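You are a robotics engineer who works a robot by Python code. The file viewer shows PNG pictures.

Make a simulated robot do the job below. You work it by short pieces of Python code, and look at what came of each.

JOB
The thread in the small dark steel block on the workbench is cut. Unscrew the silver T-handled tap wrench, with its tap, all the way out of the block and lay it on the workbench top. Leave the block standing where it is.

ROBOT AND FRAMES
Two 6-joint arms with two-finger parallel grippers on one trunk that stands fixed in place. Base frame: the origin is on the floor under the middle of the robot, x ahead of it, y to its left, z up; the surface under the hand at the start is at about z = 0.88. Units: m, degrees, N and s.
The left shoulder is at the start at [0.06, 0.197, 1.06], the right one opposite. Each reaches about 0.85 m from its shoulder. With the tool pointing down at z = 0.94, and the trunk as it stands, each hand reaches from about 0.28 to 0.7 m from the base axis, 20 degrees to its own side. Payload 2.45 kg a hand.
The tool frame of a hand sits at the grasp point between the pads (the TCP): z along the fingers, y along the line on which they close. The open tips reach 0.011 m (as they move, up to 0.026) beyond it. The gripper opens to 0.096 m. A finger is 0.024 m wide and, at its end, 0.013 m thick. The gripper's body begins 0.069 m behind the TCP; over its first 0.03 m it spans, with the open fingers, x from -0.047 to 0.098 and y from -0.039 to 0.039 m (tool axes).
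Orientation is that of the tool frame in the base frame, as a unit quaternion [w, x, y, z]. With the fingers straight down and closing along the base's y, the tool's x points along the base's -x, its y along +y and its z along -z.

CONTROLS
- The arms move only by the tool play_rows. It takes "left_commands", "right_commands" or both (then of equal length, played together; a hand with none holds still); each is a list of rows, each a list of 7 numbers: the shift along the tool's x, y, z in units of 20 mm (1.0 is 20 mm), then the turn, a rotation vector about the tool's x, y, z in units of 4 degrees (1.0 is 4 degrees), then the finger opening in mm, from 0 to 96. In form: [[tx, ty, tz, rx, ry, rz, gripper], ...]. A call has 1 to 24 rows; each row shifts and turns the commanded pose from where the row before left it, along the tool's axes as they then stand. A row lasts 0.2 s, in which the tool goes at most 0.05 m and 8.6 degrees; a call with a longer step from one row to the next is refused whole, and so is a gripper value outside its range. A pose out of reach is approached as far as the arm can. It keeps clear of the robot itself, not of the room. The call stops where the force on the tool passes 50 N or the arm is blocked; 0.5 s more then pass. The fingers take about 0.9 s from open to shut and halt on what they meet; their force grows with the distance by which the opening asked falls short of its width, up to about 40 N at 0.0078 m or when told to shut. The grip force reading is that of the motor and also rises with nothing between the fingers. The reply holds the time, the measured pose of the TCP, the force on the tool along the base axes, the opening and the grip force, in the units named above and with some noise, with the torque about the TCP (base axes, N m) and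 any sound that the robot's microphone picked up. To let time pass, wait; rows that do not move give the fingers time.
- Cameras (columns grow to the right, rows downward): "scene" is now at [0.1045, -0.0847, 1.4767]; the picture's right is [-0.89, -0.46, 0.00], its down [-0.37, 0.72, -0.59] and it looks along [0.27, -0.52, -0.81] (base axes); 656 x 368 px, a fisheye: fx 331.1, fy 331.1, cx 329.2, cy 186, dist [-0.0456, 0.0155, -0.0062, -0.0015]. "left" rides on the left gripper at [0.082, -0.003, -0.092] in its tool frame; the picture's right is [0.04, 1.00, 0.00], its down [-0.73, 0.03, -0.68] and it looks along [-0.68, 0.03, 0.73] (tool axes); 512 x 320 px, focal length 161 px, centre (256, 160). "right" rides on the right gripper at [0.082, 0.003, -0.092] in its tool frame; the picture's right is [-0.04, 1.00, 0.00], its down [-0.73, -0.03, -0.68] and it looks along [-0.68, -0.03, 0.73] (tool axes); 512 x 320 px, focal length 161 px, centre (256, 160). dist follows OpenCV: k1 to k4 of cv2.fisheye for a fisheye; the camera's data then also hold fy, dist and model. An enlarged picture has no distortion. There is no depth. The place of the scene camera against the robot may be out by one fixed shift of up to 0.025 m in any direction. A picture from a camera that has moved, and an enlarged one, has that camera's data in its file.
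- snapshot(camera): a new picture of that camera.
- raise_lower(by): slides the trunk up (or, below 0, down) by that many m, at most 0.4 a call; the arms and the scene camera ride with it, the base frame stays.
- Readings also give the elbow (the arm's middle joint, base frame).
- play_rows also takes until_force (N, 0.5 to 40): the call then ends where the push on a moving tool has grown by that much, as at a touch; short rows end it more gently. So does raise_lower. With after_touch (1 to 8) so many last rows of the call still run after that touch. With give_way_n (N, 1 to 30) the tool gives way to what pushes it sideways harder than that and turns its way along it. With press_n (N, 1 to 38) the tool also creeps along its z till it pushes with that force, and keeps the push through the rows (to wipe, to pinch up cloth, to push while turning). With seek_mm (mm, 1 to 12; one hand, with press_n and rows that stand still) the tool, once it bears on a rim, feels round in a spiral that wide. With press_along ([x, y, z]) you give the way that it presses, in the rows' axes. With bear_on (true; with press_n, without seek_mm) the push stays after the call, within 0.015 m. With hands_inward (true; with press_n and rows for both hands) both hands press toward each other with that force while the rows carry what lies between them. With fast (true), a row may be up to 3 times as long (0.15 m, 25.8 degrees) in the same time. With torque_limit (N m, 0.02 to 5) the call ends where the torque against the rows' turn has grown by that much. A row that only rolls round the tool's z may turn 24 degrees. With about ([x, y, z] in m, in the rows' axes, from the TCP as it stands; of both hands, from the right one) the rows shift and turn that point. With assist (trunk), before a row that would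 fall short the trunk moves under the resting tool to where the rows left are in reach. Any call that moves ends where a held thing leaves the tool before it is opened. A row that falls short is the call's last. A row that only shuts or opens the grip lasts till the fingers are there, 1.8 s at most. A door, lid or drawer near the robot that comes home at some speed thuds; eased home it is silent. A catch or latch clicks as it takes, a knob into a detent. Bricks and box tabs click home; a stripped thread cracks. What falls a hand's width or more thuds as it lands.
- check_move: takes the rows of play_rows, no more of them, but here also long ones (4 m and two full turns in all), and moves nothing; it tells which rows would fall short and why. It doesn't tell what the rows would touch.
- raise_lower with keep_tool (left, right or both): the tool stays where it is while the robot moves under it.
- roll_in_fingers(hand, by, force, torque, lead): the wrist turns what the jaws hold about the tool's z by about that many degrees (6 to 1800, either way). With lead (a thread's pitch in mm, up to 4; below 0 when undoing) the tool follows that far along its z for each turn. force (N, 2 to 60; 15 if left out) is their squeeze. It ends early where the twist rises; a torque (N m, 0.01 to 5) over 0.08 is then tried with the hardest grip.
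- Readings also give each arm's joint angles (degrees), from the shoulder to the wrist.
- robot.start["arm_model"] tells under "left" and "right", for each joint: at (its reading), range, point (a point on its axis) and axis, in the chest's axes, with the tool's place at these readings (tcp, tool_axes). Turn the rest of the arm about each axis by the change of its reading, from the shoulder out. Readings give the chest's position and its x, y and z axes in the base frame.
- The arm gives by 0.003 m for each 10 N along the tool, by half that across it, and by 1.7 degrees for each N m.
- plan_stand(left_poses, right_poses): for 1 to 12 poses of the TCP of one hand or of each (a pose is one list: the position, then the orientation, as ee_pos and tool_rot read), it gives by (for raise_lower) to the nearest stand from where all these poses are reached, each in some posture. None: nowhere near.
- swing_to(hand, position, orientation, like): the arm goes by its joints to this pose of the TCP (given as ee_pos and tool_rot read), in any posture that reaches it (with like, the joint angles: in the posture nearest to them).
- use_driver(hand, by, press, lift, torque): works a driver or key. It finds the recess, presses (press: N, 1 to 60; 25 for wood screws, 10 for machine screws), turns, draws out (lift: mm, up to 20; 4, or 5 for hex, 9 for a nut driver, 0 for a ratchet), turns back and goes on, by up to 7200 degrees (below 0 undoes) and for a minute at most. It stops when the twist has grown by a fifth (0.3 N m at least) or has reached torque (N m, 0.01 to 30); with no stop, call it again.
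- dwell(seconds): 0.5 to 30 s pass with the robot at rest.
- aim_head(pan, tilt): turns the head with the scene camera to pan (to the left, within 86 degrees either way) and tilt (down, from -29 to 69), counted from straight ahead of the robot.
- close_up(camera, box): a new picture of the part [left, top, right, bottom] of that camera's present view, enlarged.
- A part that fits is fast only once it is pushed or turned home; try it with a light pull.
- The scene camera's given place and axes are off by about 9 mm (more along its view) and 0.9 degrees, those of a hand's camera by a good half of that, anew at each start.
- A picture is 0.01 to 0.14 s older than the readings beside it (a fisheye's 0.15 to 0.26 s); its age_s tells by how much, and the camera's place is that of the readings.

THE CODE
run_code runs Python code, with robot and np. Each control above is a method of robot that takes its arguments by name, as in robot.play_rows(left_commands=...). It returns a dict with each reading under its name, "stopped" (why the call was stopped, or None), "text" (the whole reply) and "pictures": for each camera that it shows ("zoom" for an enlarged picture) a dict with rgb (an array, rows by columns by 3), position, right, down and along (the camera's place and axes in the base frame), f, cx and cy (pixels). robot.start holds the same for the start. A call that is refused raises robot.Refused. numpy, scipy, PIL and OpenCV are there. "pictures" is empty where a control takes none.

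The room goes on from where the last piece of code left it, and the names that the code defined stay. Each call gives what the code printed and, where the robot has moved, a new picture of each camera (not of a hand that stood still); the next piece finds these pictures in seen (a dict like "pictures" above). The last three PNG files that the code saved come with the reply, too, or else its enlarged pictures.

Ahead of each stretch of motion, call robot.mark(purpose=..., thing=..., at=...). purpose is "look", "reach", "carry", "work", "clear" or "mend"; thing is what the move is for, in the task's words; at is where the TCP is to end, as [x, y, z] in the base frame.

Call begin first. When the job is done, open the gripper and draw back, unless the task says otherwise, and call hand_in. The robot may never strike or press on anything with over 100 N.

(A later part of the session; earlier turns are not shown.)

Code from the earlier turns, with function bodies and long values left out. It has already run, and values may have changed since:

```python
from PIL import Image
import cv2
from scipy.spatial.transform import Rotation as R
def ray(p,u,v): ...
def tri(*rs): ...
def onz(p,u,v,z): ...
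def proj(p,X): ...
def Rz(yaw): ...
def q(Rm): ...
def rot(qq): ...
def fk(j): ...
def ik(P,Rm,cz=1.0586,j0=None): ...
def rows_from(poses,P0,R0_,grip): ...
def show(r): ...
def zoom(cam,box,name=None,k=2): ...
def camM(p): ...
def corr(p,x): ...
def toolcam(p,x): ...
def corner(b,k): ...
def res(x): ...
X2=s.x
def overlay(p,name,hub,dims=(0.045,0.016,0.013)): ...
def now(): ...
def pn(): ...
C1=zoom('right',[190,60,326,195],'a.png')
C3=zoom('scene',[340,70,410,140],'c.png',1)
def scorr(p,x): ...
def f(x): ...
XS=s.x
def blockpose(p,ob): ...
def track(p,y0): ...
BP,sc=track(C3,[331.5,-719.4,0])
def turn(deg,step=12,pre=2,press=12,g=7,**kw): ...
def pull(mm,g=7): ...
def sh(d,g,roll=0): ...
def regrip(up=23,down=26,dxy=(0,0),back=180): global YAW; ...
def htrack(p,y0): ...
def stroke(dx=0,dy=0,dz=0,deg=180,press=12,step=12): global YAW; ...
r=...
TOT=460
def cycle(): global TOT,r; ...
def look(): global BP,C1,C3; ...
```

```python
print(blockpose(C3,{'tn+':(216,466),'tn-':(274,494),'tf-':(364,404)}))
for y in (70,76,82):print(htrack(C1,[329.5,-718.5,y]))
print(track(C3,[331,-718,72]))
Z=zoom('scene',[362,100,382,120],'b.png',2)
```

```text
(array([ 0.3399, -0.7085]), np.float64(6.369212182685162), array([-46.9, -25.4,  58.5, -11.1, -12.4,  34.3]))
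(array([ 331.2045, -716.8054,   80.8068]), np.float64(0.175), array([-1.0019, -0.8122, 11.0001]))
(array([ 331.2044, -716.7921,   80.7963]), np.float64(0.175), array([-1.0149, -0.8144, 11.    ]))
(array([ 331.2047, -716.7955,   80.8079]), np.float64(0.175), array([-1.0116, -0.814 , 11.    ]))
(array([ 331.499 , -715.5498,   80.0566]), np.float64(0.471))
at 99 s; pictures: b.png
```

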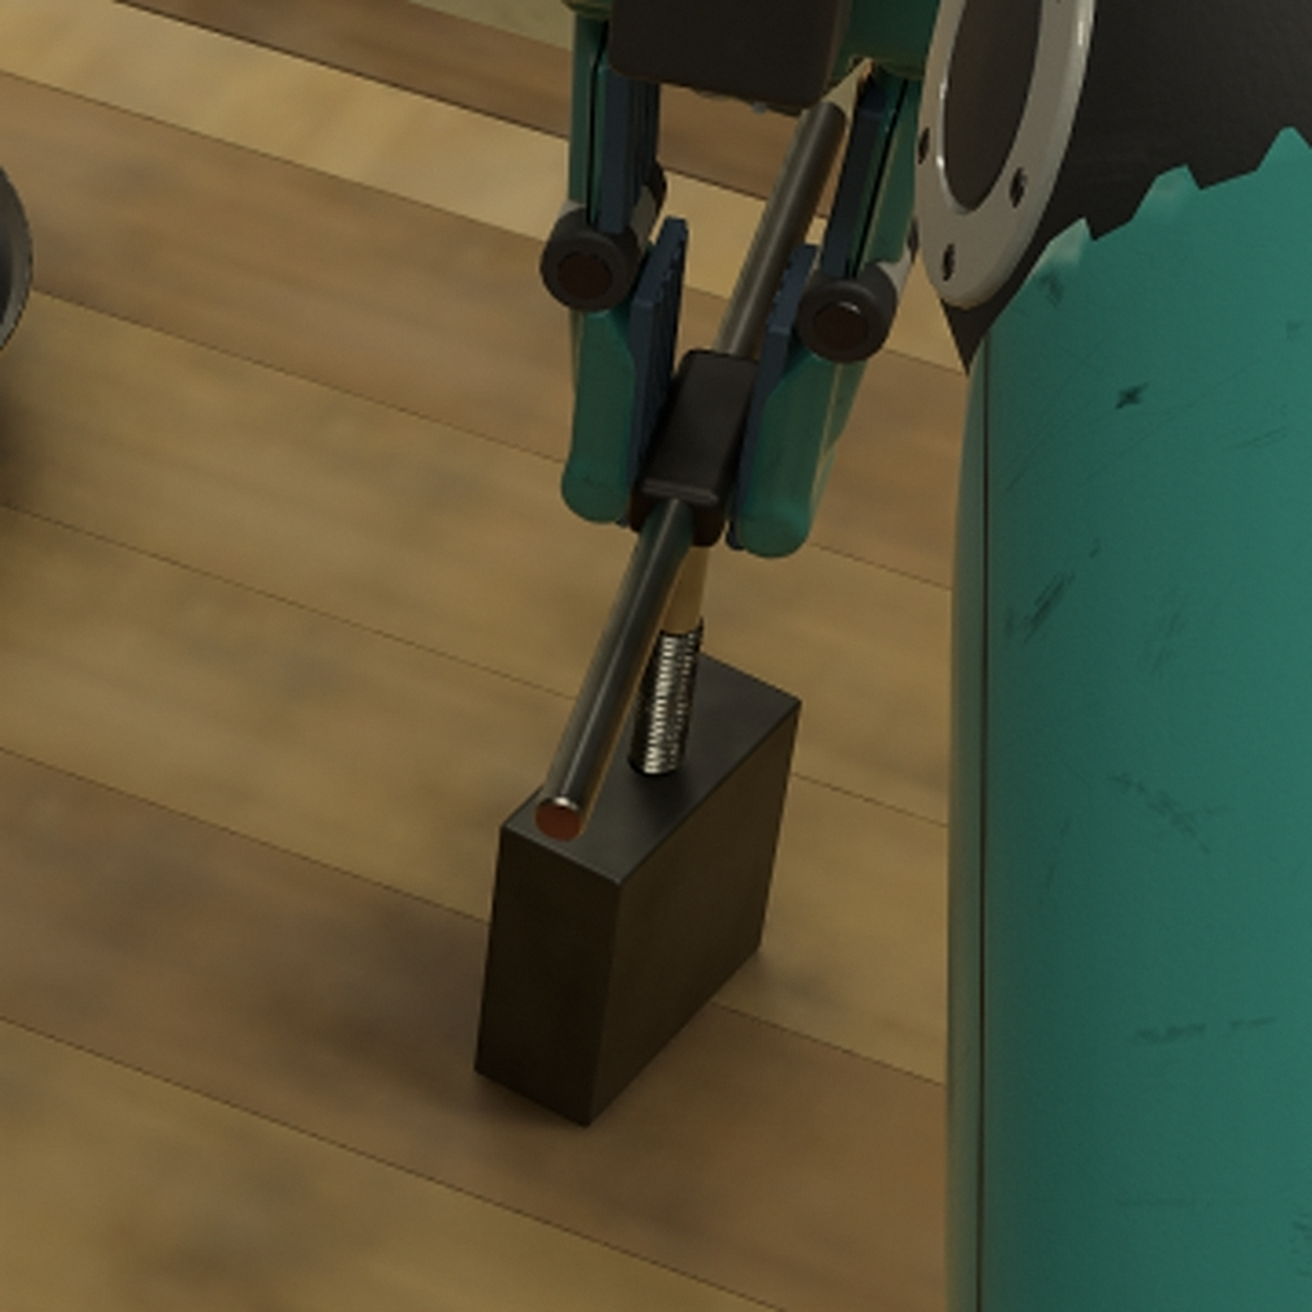

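```python
def ortho(p,x0=-0.2,x1=0.7,y0=-0.95,y1=-0.35,s=1200,z=0.885):
    xs=np.linspace(x0,x1,int((x1-x0)*s));ys=np.linspace(y1,y0,int((y1-y0)*s));Xg,Yg=np.meshgrid(xs,ys)
    Q=np.stack([Xg,Yg,np.full_like(Xg,z)],-1)-p['position']
    c=Q@np.c_[p['right'],p['down'],p['along']];a=c[...,:2]/np.maximum(c[...,2:],1e-3)
    if p.get('model')=='fisheye':
        rr=np.linalg.norm(a,axis=-1,keepdims=True);th=np.arctan(rr);k=p['dist']
        a=a*th*(1+k[0]*th**2+k[1]*th**4+k[2]*th**6+k[3]*th**8)/np.maximum(rr,1e-9)
    im=cv2.remap(p['rgb'],(a[...,0]*p['f']+p['cx']).astype(np.float32),(a[...,1]*p['f']+p['cy']).astype(np.float32),cv2.INTER_LINEAR)
    for x in np.arange(x0,x1,0.1):
        u=int((x-x0)*s);cv2.line(im,(u,0),(u,im.shape[0]),(0,255,0),1);cv2.putText(im,'%.1f'%x,(u+2,14),0,0.5,(255,255,255),1)
    for y in np.arange(-0.9,y1,0.1):
        v=int((y1-y)*s);cv2.line(im,(0,v),(im.shape[1],v),(0,255,0),1);cv2.putText(im,'%.1f'%y,(2,v-2),0,0.5,(255,255,255),1)
    return im
Image.fromarray(ortho(scorr(robot.snapshot(camera='scene')['pictures']['scene'],XS))).save('a.png')
Image.fromarray(ortho(corr(robot.snapshot(camera='right')['pictures']['right'],X2))).save('b.png')
Image.fromarray(ortho(scorr(robot.start['pictures']['scene'],XS))).save('c.png')
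def RT(yaw,tilt): return Rz(yaw)*R.from_euler('x',tilt,degrees=True)
j_now=np.array(r['right_joint angles'])
for hubp in ([0.12,-0.58,0.912],[0.15,-0.60,0.912]):
  for yaw,tilt in ((100,72),(100,-72),(70,72),(70,-72),(45,72),(45,-72),(20,72),(20,-72),(130,72),(130,-72)):
    j=j_now.copy();Pn=np.array([0.33,-0.718,1.05]);Pe=np.array(hubp)-RT(yaw,tilt).apply([0,0,0.011]);mx=0
    for s_ in np.linspace(0,1,13):
        j,e=ik(Pn+(Pe-Pn)*s_,RT(100+(yaw-100)*s_,tilt*s_),1.108,j);mx=max(mx,e)
    print(hubp,yaw,tilt,RT(yaw,tilt).apply([0,0,1]).round(2),j,mx)
```

```text
[0.12, -0.58, 0.912] 100 72 [ 0.94  0.17 -0.31] [ 109.7   43.    -0.    96.6   59.9   88.3 -254.4] 0
[0.12, -0.58, 0.912] 100 -72 [-0.94 -0.17 -0.31] [  52.8   45.5   -0.    98.4  -64.7   91.3 -102.9] 0
[0.12, -0.58, 0.912] 70 72 [ 0.89 -0.33 -0.31] [ 114.    37.6   -0.   122.5   87.2   80.  -268.9] 0
[0.12, -0.58, 0.912] 70 -72 [-0.89  0.33 -0.31] [  60.5   53.3    0.    71.3  -45.   106.1 -108.9] 0
[0.12, -0.58, 0.912] 45 72 [ 0.67 -0.67 -0.31] [ 110.6   37.5    0.   141.3  117.    86.  -283. ] 0
[0.12, -0.58, 0.912] 45 -72 [-0.67  0.67 -0.31] [  68.5   61.2   -0.    48.6  -30.3  121.1 -107.3] 0
[0.12, -0.58, 0.912] 20 72 [ 0.33 -0.89 -0.31] [  94.2   41.7   -0.   153.6  155.9  105.  -282.9] 0
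[0.12, -0.58, 0.912] 20 -72 [-0.33  0.89 -0.31] [ 77.2  69.4  -0.   27.8 -12.6 135.  -97.3] 0
[0.12, -0.58, 0.912] 130 72 [ 0.73  0.61 -0.31] [ 101.5   51.8    0.    69.4   40.   104.9 -248.3] 0
[0.12, -0.58, 0.912] 130 -72 [-0.73 -0.61 -0.31] [ 49.5  40.7   0.  124.2 -91.2  84.9 -89.9] 0
[0.15, -0.6, 0.912] 100 72 [ 0.94  0.17 -0.31] [ 105.5   43.4   -0.    94.    62.9   86.9 -251.1] 0
[0.15, -0.6, 0.912] 100 -72 [-0.94 -0.17 -0.31] [  51.3   48.8    0.    88.9  -63.9   94.8 -108.1] 0
[0.15, -0.6, 0.912] 70 72 [ 0.89 -0.33 -0.31] [ 108.5   37.1    0.   121.    91.9   78.1 -266.9] 0
[0.15, -0.6, 0.912] 70 -72 [-0.89  0.33 -0.31] [  58.8   58.9    0.    57.8  -45.8  112.7 -113.7] 0
[0.15, -0.6, 0.912] 45 72 [ 0.67 -0.67 -0.31] [ 103.5   36.4    0.   139.6  123.9   84.3 -280.8] 0
[0.15, -0.6, 0.912] 45 -72 [-0.67  0.67 -0.31] [  66.5   76.8    0.    14.   -37.5  138.  -119. ] 0
[0.15, -0.6, 0.912] 20 72 [ 0.33 -0.89 -0.31] [  86.3   39.5    0.   150.3  164.5  100.4 -279.4] 0
[0.15, -0.6, 0.912] 20 -72 [-0.33  0.89 -0.31] [ 74.7  75.1  -0.   13.1 -12.2 141.6 -96.7] 0.0184
[0.15, -0.6, 0.912] 130 72 [ 0.73  0.61 -0.31] [  98.1   53.8    0.    63.6   42.9  105.8 -243.4] 0
[0.15, -0.6, 0.912] 130 -72 [-0.73 -0.61 -0.31] [ 47.9  42.2  -0.  116.5 -89.2  85.4 -96.1] 0
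at 99 s; pictures: a.png, b.png, c.png
```

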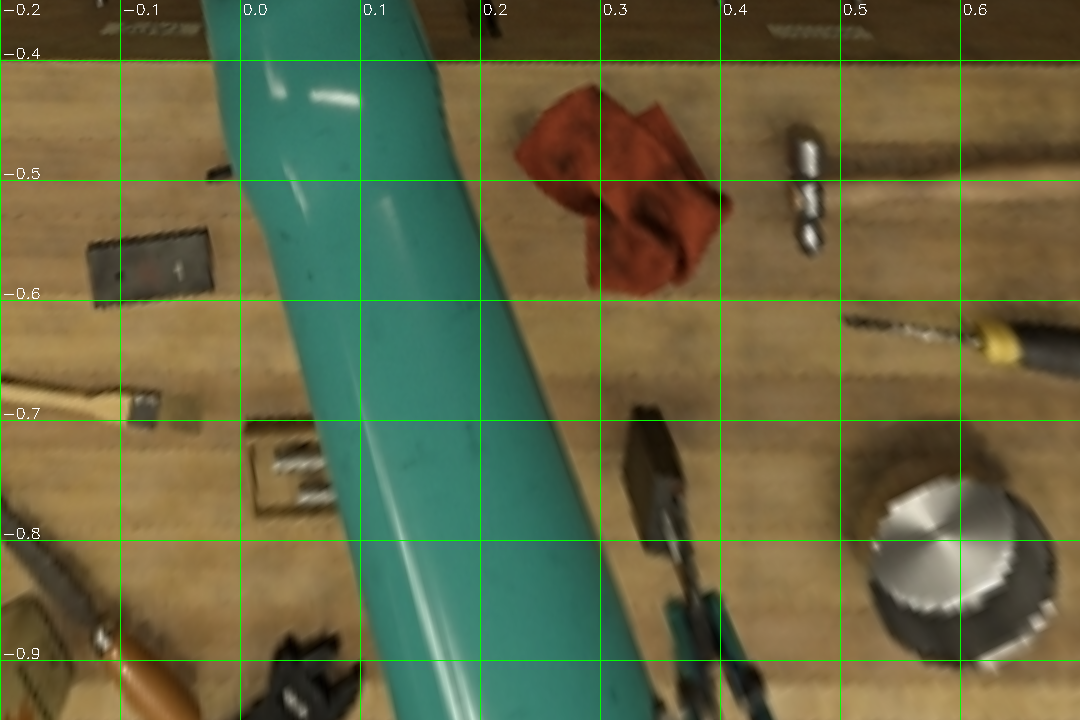

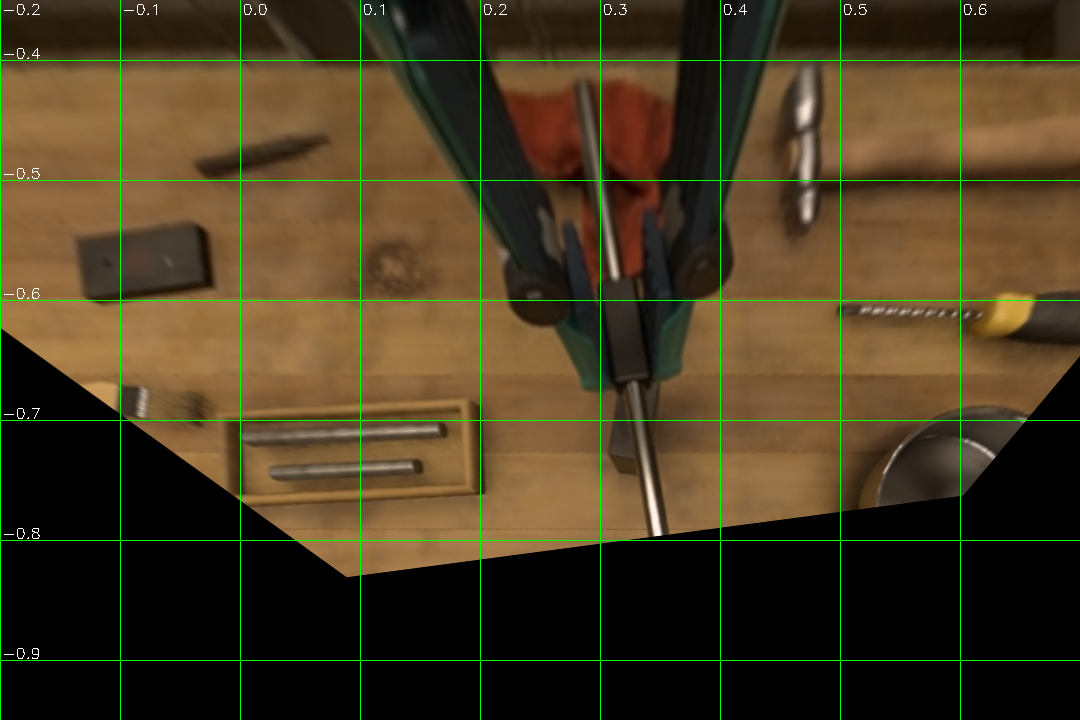

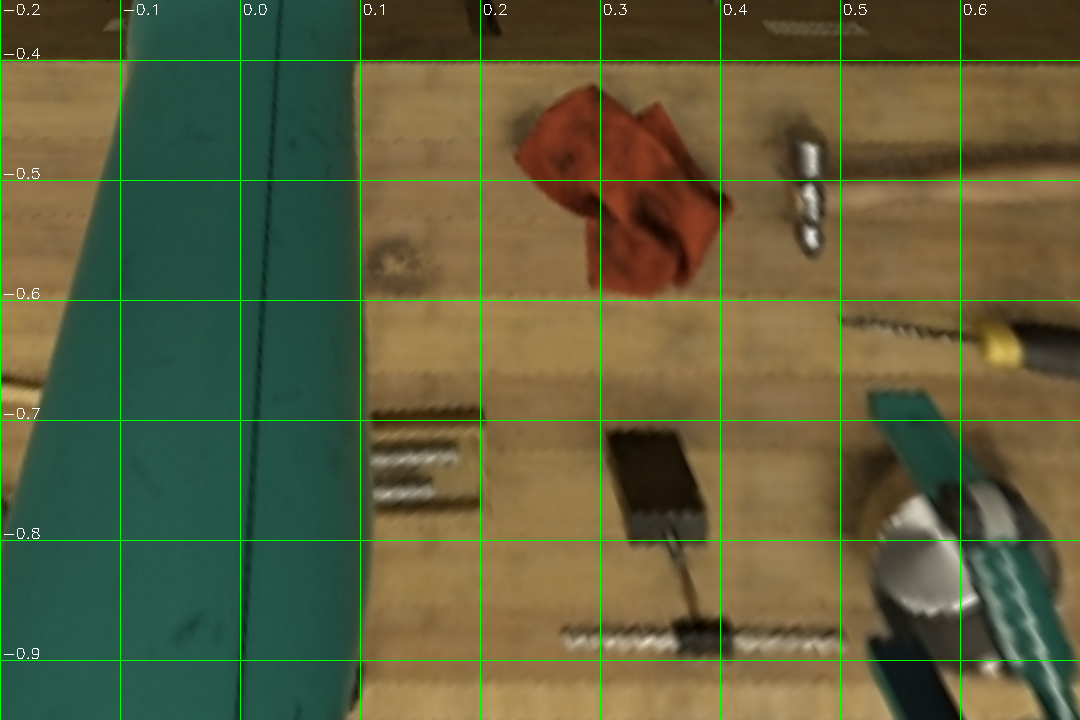

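```python
robot.mark(purpose='carry',thing='tap wrench',at=[0.12,-0.575,0.922])
r=robot.play_rows(right_commands=[sh([0,0,2],7)]*3+[sh([0,0,0],7)]*2);show(r)
if r['right_ft_force'][2]>-3.2:
    r=robot.play_rows(right_commands=[sh([0,0,5],7),sh([0,0,8],7),sh([0,0,8],7)]);show(r)
pn();BP=np.array([331,-717,80.]);look()
Z=zoom('scene',[362,100,382,120],'b.png',2)
```

```text
t 99.9 stop None pos [0.3285, -0.7189, 1.0266] yaw/tilt [99.98  0.25 -0.06] F [-0.3, 0.1, -1.7] T [0.02, 0.03, -0.01] open 0.0159 gf 35.9 j [58.8, 38.6, 0.0, 44.3, -10.4, 79.8, -158.5] cz 1.1083
t 101.0 stop None pos [0.3277, -0.7189, 1.0498] yaw/tilt [99.98  0.25 -0.06] F [-0.1, 0.2, -0.7] T [0.02, 0.0, -0.02] open 0.0159 gf 35.7 j [58.3, 38.6, 0.0, 39.8, -10.4, 84.2, -158.9] cz 1.1083
cam-tcp [ 0.3292 -0.7185  1.0488] [100.02   0.32  -0.2 ]
block [ 331.0208 -717.0216   80.5688] 0.2
at 101 s; pictures: scene, right, a.png, c.png, b.png
```

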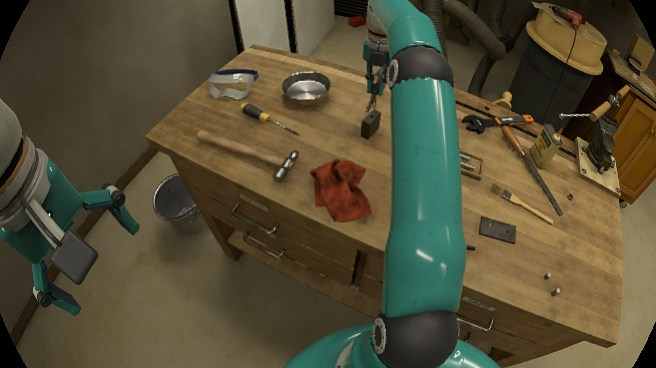

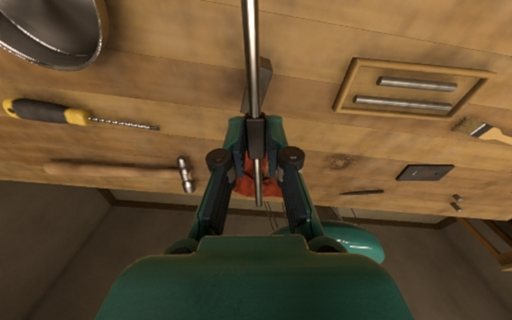

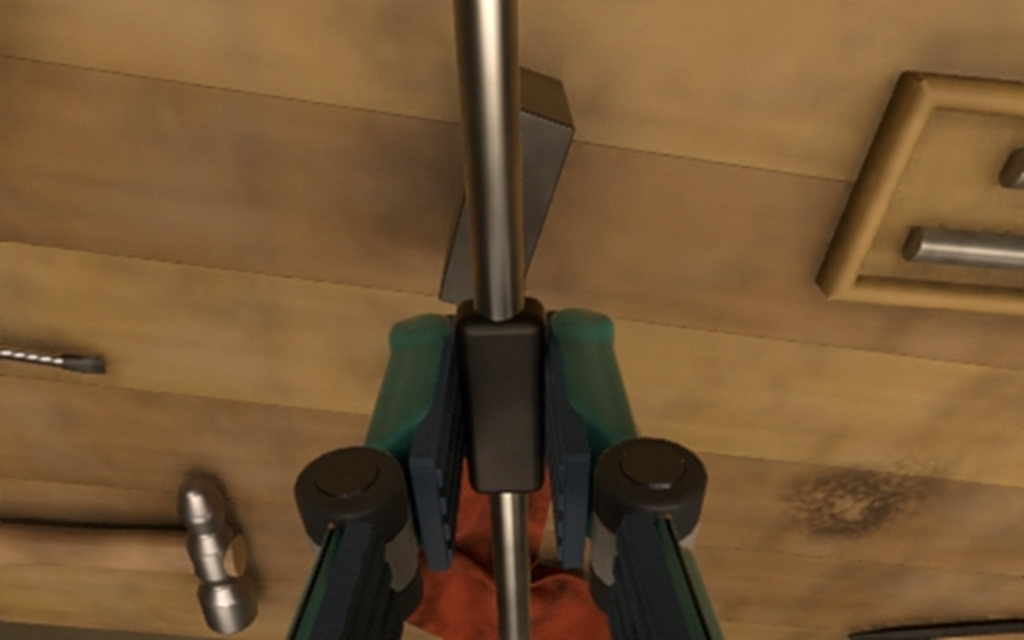

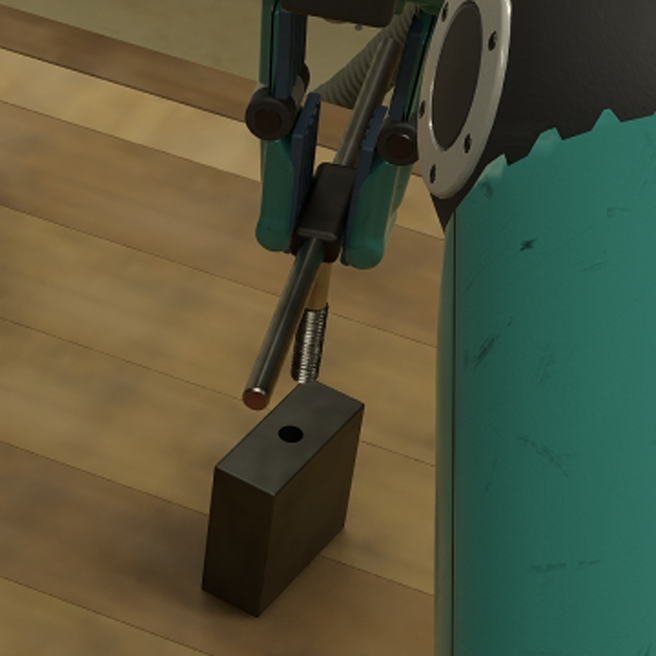

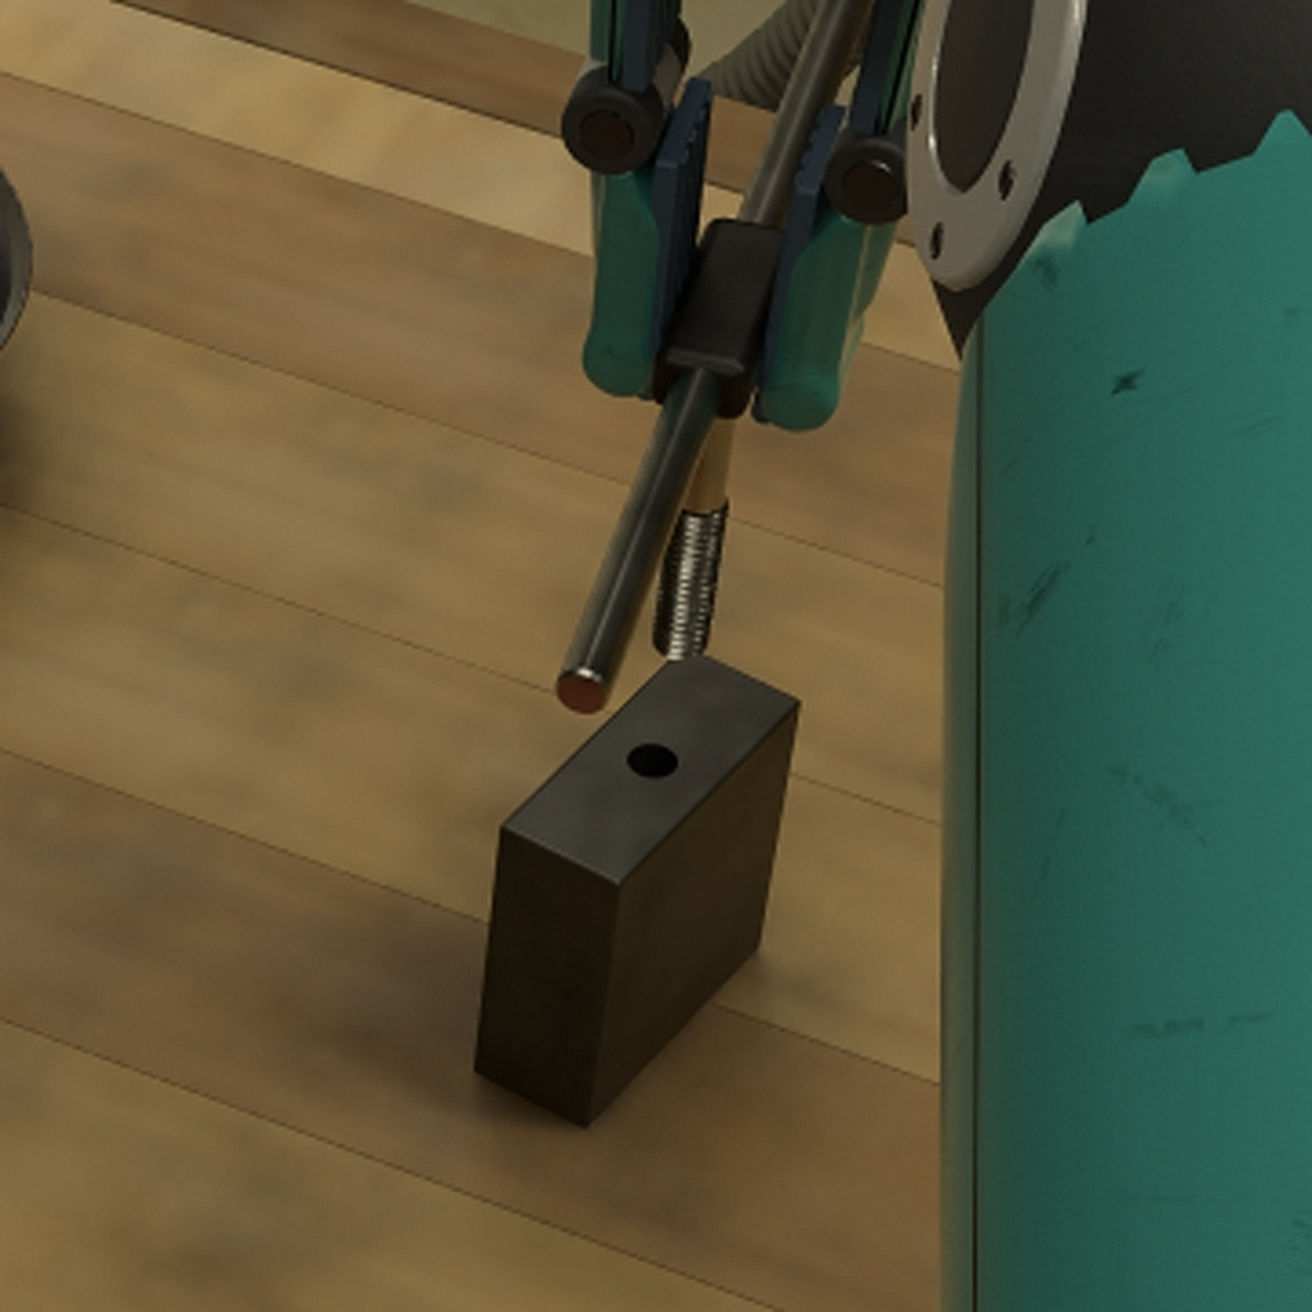

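```python
P=np.array([0.3285,-0.7187,1.049]);E=np.array([0.128,-0.575,0.942]);n=17
def ease(t): return 0.5*t+0.5*(1-np.cos(np.pi*t))/2
poses=[]
for i in range(n):
    s_=ease((i+1)/n)
    poses.append((P+(E-P)*np.array([s_,s_,s_**2.5]),RT(100-13*s_,-66*s_)))
rows=rows_from(poses,P,RT(100,0),7)
c=robot.check_move(right_commands=rows);print(c['text'])
robot.mark(purpose='carry',thing='tap wrench',at=[0.128,-0.575,0.92])
if 'every row' in c['text']:
    r=robot.play_rows(right_commands=rows);show(r);pn()
    E1=zoom('right',[150,20,362,195],'a.png')
    print(proj(scorr(robot.snapshot(camera='scene')['pictures']['scene'],XS),E))
    E3=zoom('scene',[300,110,500,260],'c.png',1.5)
```

```text
every row is in reach
t 104.7 stop None pos [0.1281, -0.576, 0.9414] yaw/tilt [86.96  0.23 66.02] F [-0.1, 0.1, -0.8] T [0.03, -0.01, 0.03] open 0.0159 gf 35.9 j [55.4, 40.2, 0.0, 93.5, -53.7, 92.3, -107.4] cz 1.1084
cam-tcp [ 0.1281 -0.5724  0.943 ] [87.09  0.03 65.8 ]
[430.0368 183.8374]
at 105 s; pictures: scene, right, a.png, c.png
```

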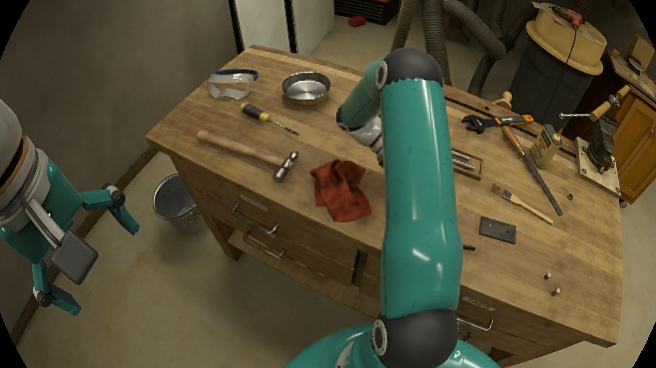

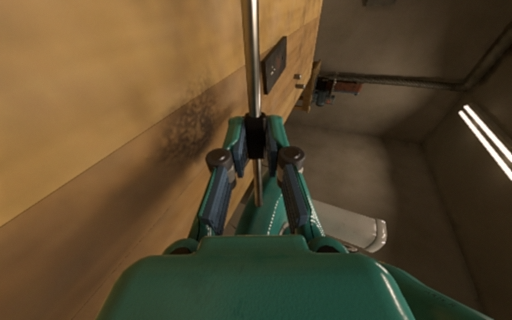

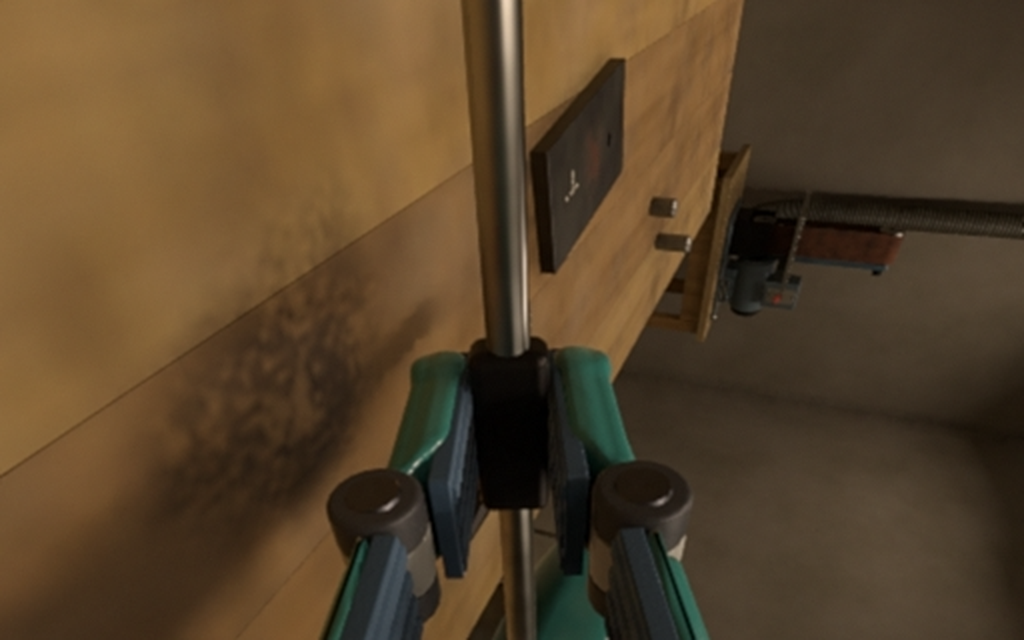

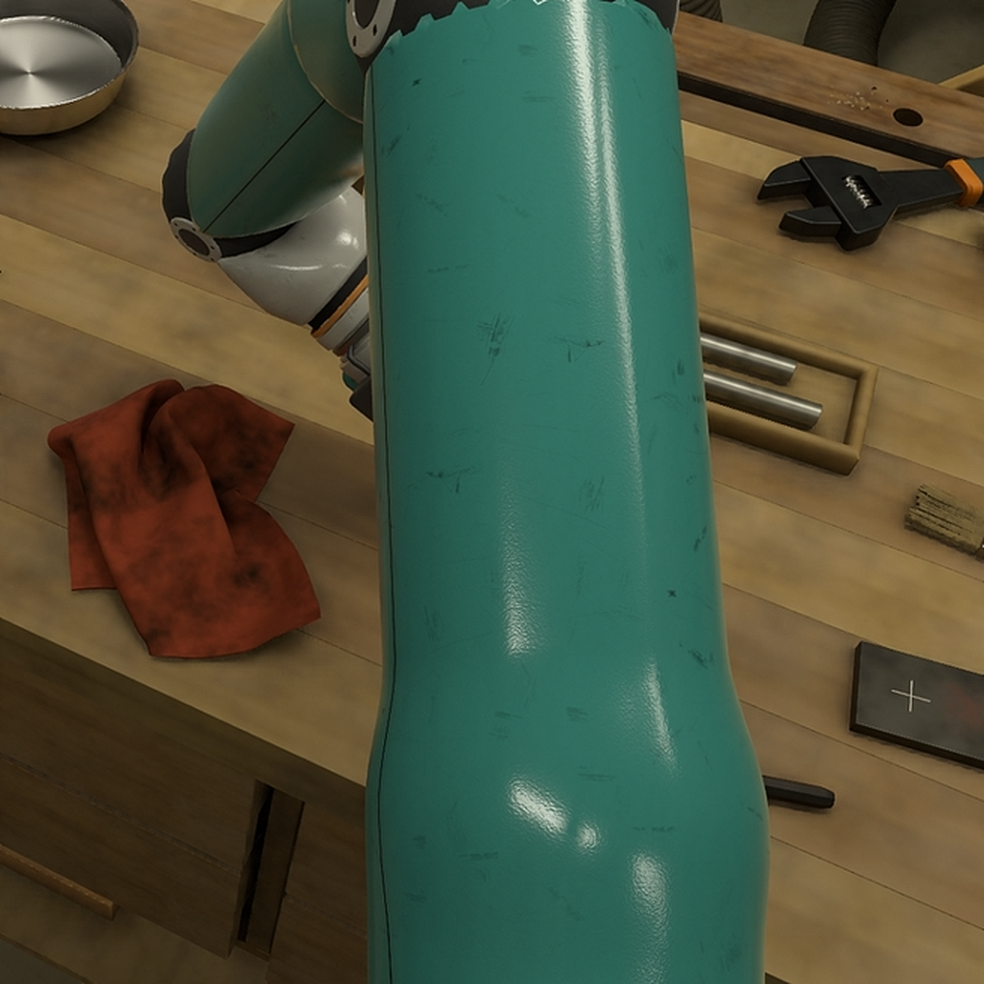

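```python
Rl=RT(87,-66)
def shl(d,g):
    t=Rl.inv().apply(np.array(d,float))/20;return [float(t[0]),float(t[1]),float(t[2]),0,0,0,g]
r=robot.play_rows(right_commands=[shl([0,0,-5],7)]*3+[shl([0,0,-2],7)]*8,until_force=2.5);show(r);print(r['text'][:200]);pn()
E1=zoom('right',[150,20,362,195],'a.png')
```

```text
t 107.4 stop stopped in row 11 (right hand): the force on the tool changed by as much as was asked; the commanded pose now lies on the row's line, as far along as the tool got pos [0.1286, -0.5751, 0.9155] yaw/tilt [87.01  0.3  66.09] F [-1.1, -0.4, -0.3] T [-0.02, 0.12, 0.01] open 0.0159 gf 35.6 j [55.9, 44.0, 0.0, 91.7, -54.1, 90.9, -106.0] cz 1.1083
time: 107.4
left_ee_pos: [0.3686, -0.0547, 1.2707]
left_tool_rot: [0.0, 0.0, 1.0, 0.0]
left_ft_force: [-0.2, -0.4, -0.1]
left_torque: [-0.02, -0.03, 0.0]
left_opening: 0.0963
left_grip_force: 0.0
left
cam-tcp [ 0.1283 -0.5751  0.916 ] [87.05  0.1  65.92]
at 107 s; pictures: scene, right, a.png
```

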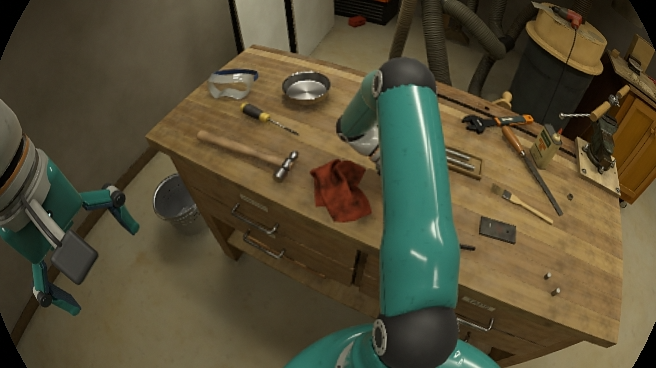

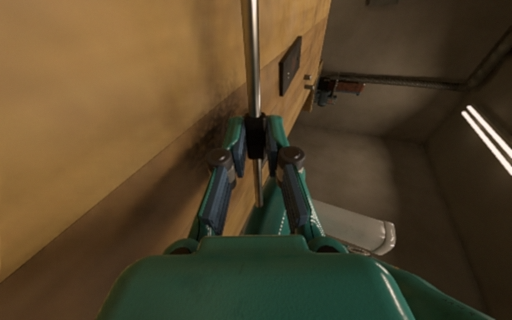

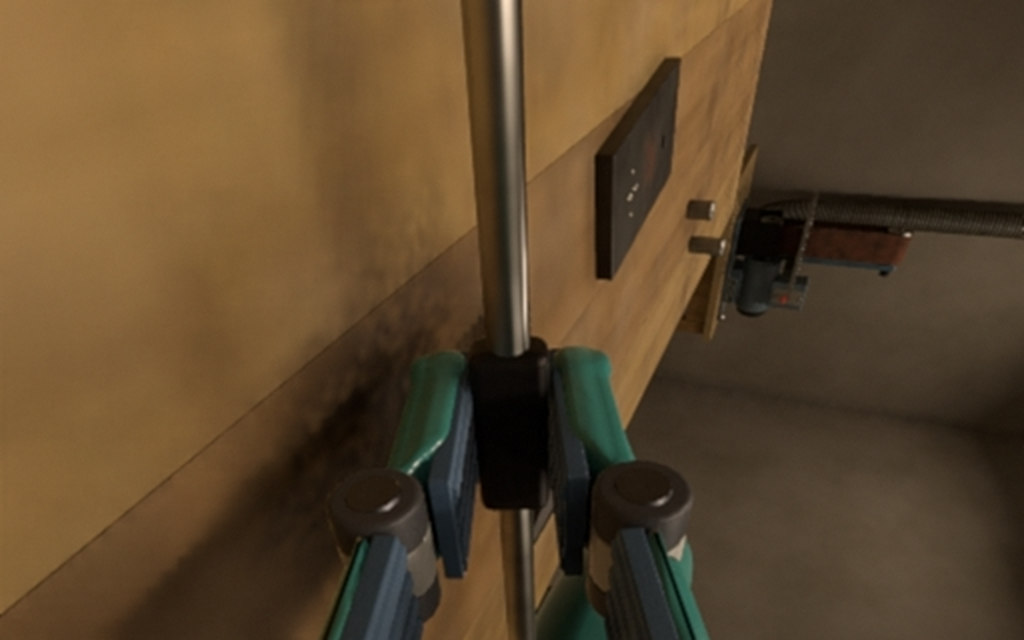

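```python
P=np.array([0.1284,-0.5751,0.9157])
def oc(g): return np.array([0,-(g/2000+0.013),0.024])
K0=P+Rl.apply(oc(16));print(K0)
back=-Rl.apply([0,0,1]);back[2]=0;back/=np.linalg.norm(back)
plan=[(66,22,0.001),(61,26,0.003),(55,30,0.005),(49,34,0.007),(43,34,0.009),(37,34,0.012),(31,34,0.016),(25,34,0.021),(20,34,0.027),(15,34,0.033),(11,34,0.038)]
poses=[];gs=[]
for th,g,b in plan:
    Rm=RT(87,-th);K=K0+back*b+[0,0,-0.002]
    g2=g+max(0,(43-th))*0.7
    poses.append((K-Rm.apply(oc(g2)),Rm));gs.append(g2)
rows=rows_from(poses,P,Rl,gs);print(np.array([p for p,_ in poses]),gs)
c=robot.check_move(right_commands=rows);print(c['text'])
robot.mark(purpose='clear',thing='tap wrench',at=[float(v) for v in poses[-1][0]])
if 'every row' in c['text']:
    r=robot.play_rows(right_commands=rows);show(r);print(r['text']);pn();Pl,Rl2=poses[-1]
    E1=zoom('right',[150,20,362,195],'a.png')
```

```text
[ 0.115  -0.5744  0.8868]
[[ 0.1282 -0.5751  0.9164]
 [ 0.1264 -0.575   0.9191]
 [ 0.1236 -0.5748  0.9215]
 [ 0.1205 -0.5747  0.9231]
 [ 0.1185 -0.5746  0.9228]
 [ 0.1158 -0.5744  0.9232]
 [ 0.1141 -0.5743  0.9229]
 [ 0.1133 -0.5743  0.9218]
 [ 0.1145 -0.5744  0.9203]
 [ 0.1158 -0.5744  0.9182]
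 [ 0.1172 -0.5745  0.9162]] [22.0, 26.0, 30.0, 34.0, 34.0, 38.2, 42.4, 46.6, 50.099999999999994, 53.599999999999994, 56.4]
every row is in reach
t 110.3 stop None pos [0.1181, -0.5747, 0.9158] yaw/tilt [87.14 -0.14 10.8 ] F [0.3, -0.3, 0.2] T [0.03, -0.01, 0.01] open 0.056 gf 0.1 j [74.2, 15.3, 0.0, 115.5, -26.9, 36.4, -139.3] cz 1.1083
time: 110.3
left_ee_pos: [0.3685, -0.0548, 1.2708]
left_tool_rot: [0.0, 0.0, 1.0, 0.0]
left_ft_force: [0.1, 0.3, 1.2]
left_torque: [0.02, 0.04, 0.0]
left_opening: 0.0963
left_grip_force: 0.0
left_joint angles: [-50.2, 28.8, 0.0, 68.4, -12.8, 98.3, 50.0]
left_elbow: [0.1835, 0.1541, 1.4193]
right_ee_pos: [0.1181, -0.5747, 0.9158]
right_tool_rot: [-0.064, -0.686, 0.721, 0.069]
right_ft_force: [0.3, -0.3, 0.2]
right_torque: [0.03, -0.01, 0.01]
right_opening: 0.056
right_grip_force: 0.1
right_joint angles: [74.2, 15.3, 0.0, 115.5, -26.9, 36.4, -139.3]
right_elbow: [0.0929, -0.4162, 1.3646]
right joints allow a turn about the tool's z of: [310.0, -30.0]
trunk travel left (down, up): [-0.585, 0.005]
chest position: [0.0004, 0.0005, 1.1083]
chest axes: [[1.0, 0.0, -0.0004], [0.0, 1.0, 0.0001], [0.0004, -0.0001, 1.0]]
head pan, tilt: [-62.6, 54.0]
cam-tcp [ 0.1174 -0.5736  0.916 ] [87.26 -0.16 10.77]
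at 110 s; pictures: scene, right, a.png
```

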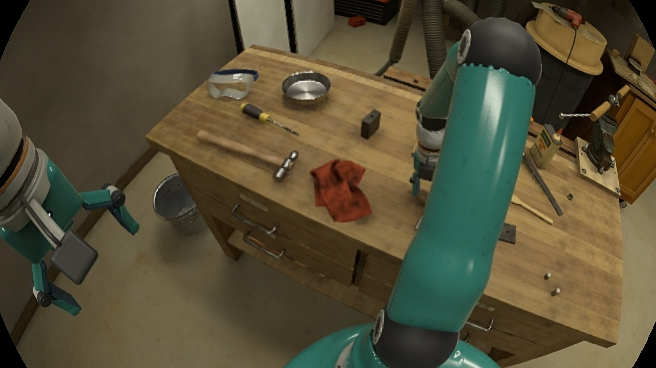

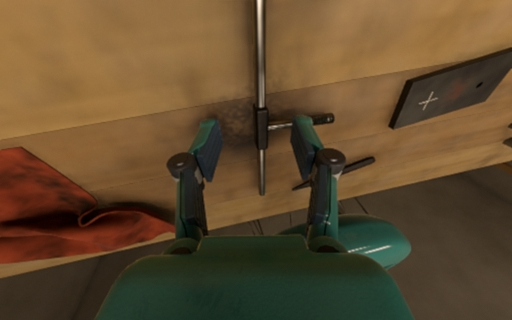

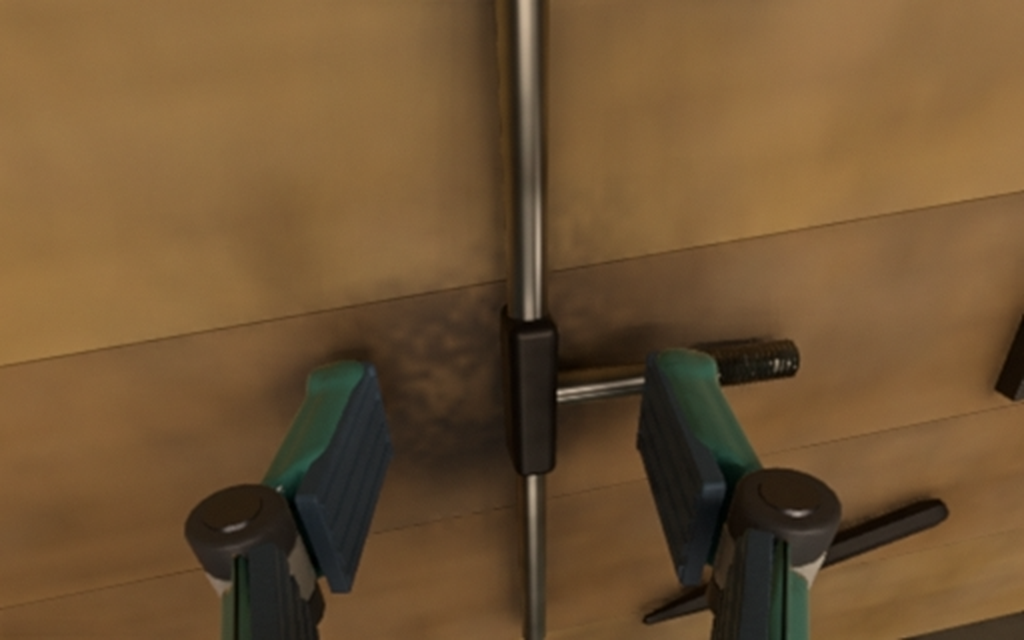

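```python
Hv=np.array([0.3295,-0.717,0.985]);n=15
c1=Pl+[0,0,0.11];c2=Hv+[-0.04,0.03,0.04]
poses=[]
for i in range(n):
    t=ease((i+1)/n);p=(1-t)**3*Pl+3*(1-t)**2*t*c1+3*(1-t)*t*t*c2+t**3*Hv
    poses.append((p,RT(87-6.5*t,-11*(1-t))))
rows=rows_from(poses,Pl,Rl2,[56]*5+[50]*10)
c=robot.check_move(right_commands=rows);print(c['text']);print(np.array([p for p,_ in poses]))
robot.mark(purpose='mend',thing='steel block',at=[0.33,-0.717,0.937])
if 'every row' in c['text']:
    r=robot.play_rows(right_commands=rows);show(r);pn();YAW=80.5;look();print(htrack(C1,BP))
```

```text
every row is in reach
[[ 0.1179 -0.575   0.9285]
 [ 0.121  -0.577   0.9428]
 [ 0.1275 -0.5812  0.9579]
 [ 0.1382 -0.5883  0.9726]
 [ 0.1536 -0.5984  0.9858]
 [ 0.1732 -0.6113  0.9966]
 [ 0.1961 -0.6264  1.0042]
 [ 0.2208 -0.6428  1.0086]
 [ 0.2454 -0.6592  1.0098]
 [ 0.2683 -0.6745  1.0083]
 [ 0.2881 -0.688   1.0048]
 [ 0.3041 -0.6989  1.    ]
 [ 0.316  -0.7073  0.9946]
 [ 0.3243 -0.7131  0.9895]
 [ 0.3295 -0.717   0.985 ]]
t 113.7 stop None pos [0.3281, -0.7154, 0.9849] yaw/tilt [80.18  0.    0.  ] F [-0.3, -0.7, 0.0] T [-0.01, -0.02, 0.0] open 0.05 gf 0.1 j [59.4, 40.3, 0.0, 49.3, -10.6, 73.4, -138.2] cz 1.1083
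cam-tcp [ 0.3291 -0.7171  0.9842] [80.4  -0.09  0.2 ]
block [ 330.3841 -718.659    80.8184] 0.289
(array([ 330.3839, -718.6535,   80.8077]), np.float64(0.289), array([ 1.2923, -1.5203, 10.9927]))
at 114 s; pictures: scene, right, a.png, c.png
```

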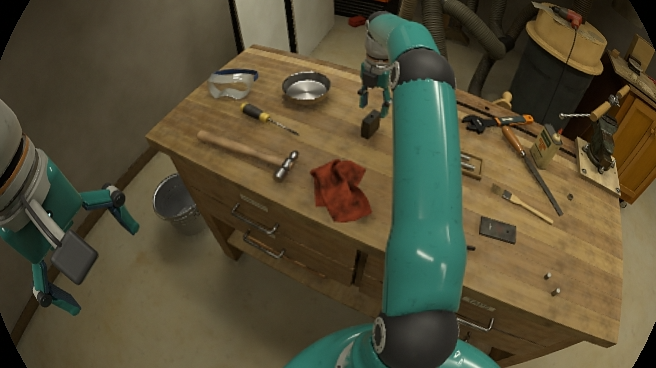

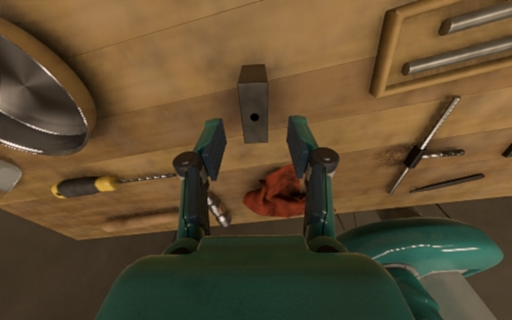

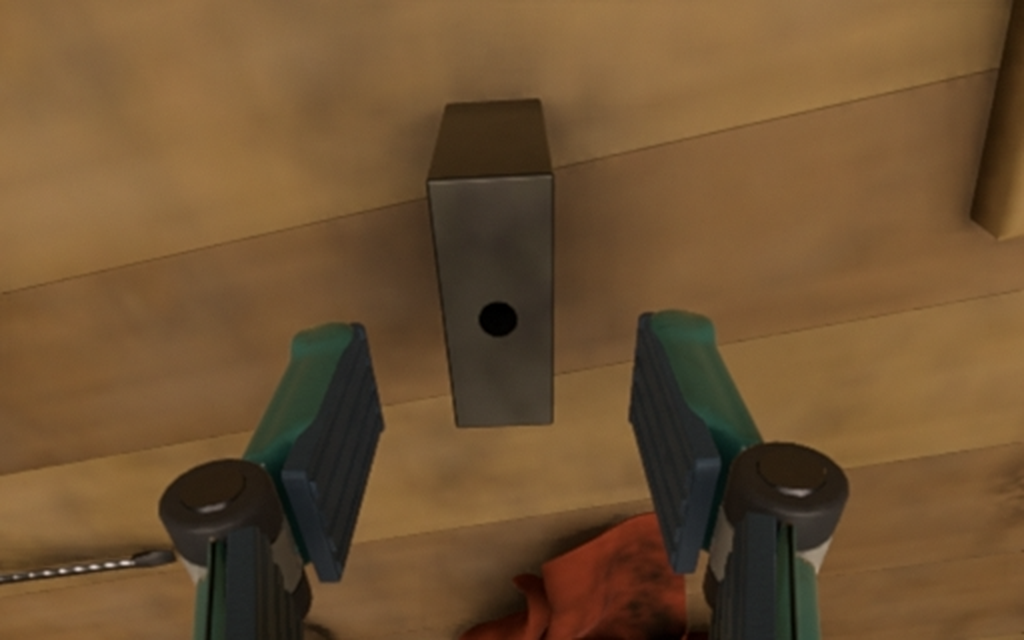

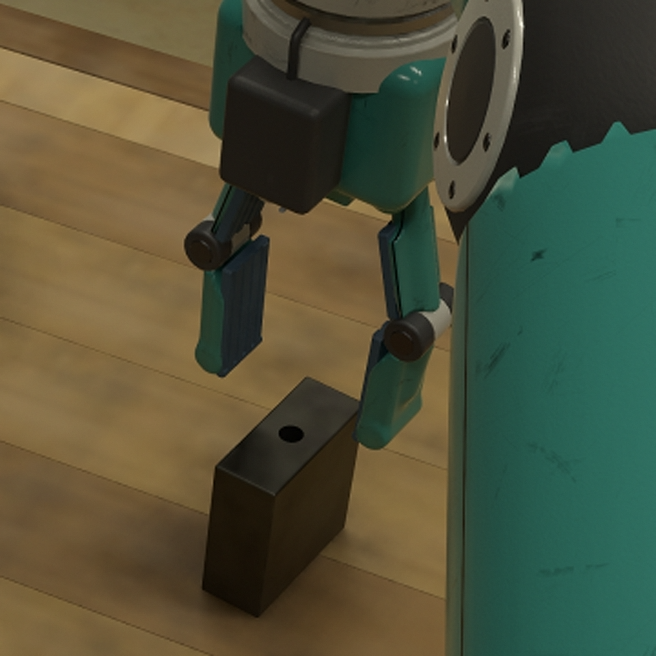

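```python
robot.mark(purpose='mend',thing='steel block',at=[0.331,-0.719,0.935])
rows=[[1.0/20,-1.2/20,12/20,0,0,0,46],[0,0,16/20,0,0,0,42],[0,0,14/20,0,0,0,38],[0,0,8/20,0,0,0,38],[0,0,0,0,0,0,34],[0,0,0,0,0,0,16]]
r=robot.play_rows(right_commands=rows);show(r)
if r['stopped'] is None and 0.02<r['right_opening']<0.028:
    r=robot.play_rows(right_commands=[[0,0,0,0,0,80.5/8/4,16]]*8+[[0,0,0,0,0,0,16]]*2,torque_limit=0.8);show(r)
    YAW=0;BP=np.array([330.5,-718.7,0.])
look()
```

```text
t 115.9 stop None pos [0.3301, -0.7184, 0.9347] yaw/tilt [80.35 -0.18 -0.15] F [0.1, 2.5, 1.3] T [0.04, -0.03, 0.0] open 0.0249 gf 34.2 j [60.4, 43.5, 0.0, 52.5, -10.4, 66.6, -138.1] cz 1.1083
t 118.0 stop None pos [0.3306, -0.7188, 0.9346] yaw/tilt [-0.23 -0.11 -0.11] F [1.6, -0.4, 0.8] T [-0.02, 0.17, -0.04] open 0.0251 gf 34.6 j [60.3, 43.4, 0.0, 52.6, -10.6, 66.5, -57.4] cz 1.1084
block [ 329.5486 -718.088    -1.0971] 0.273
at 118 s; pictures: scene, right, a.png, c.png
```

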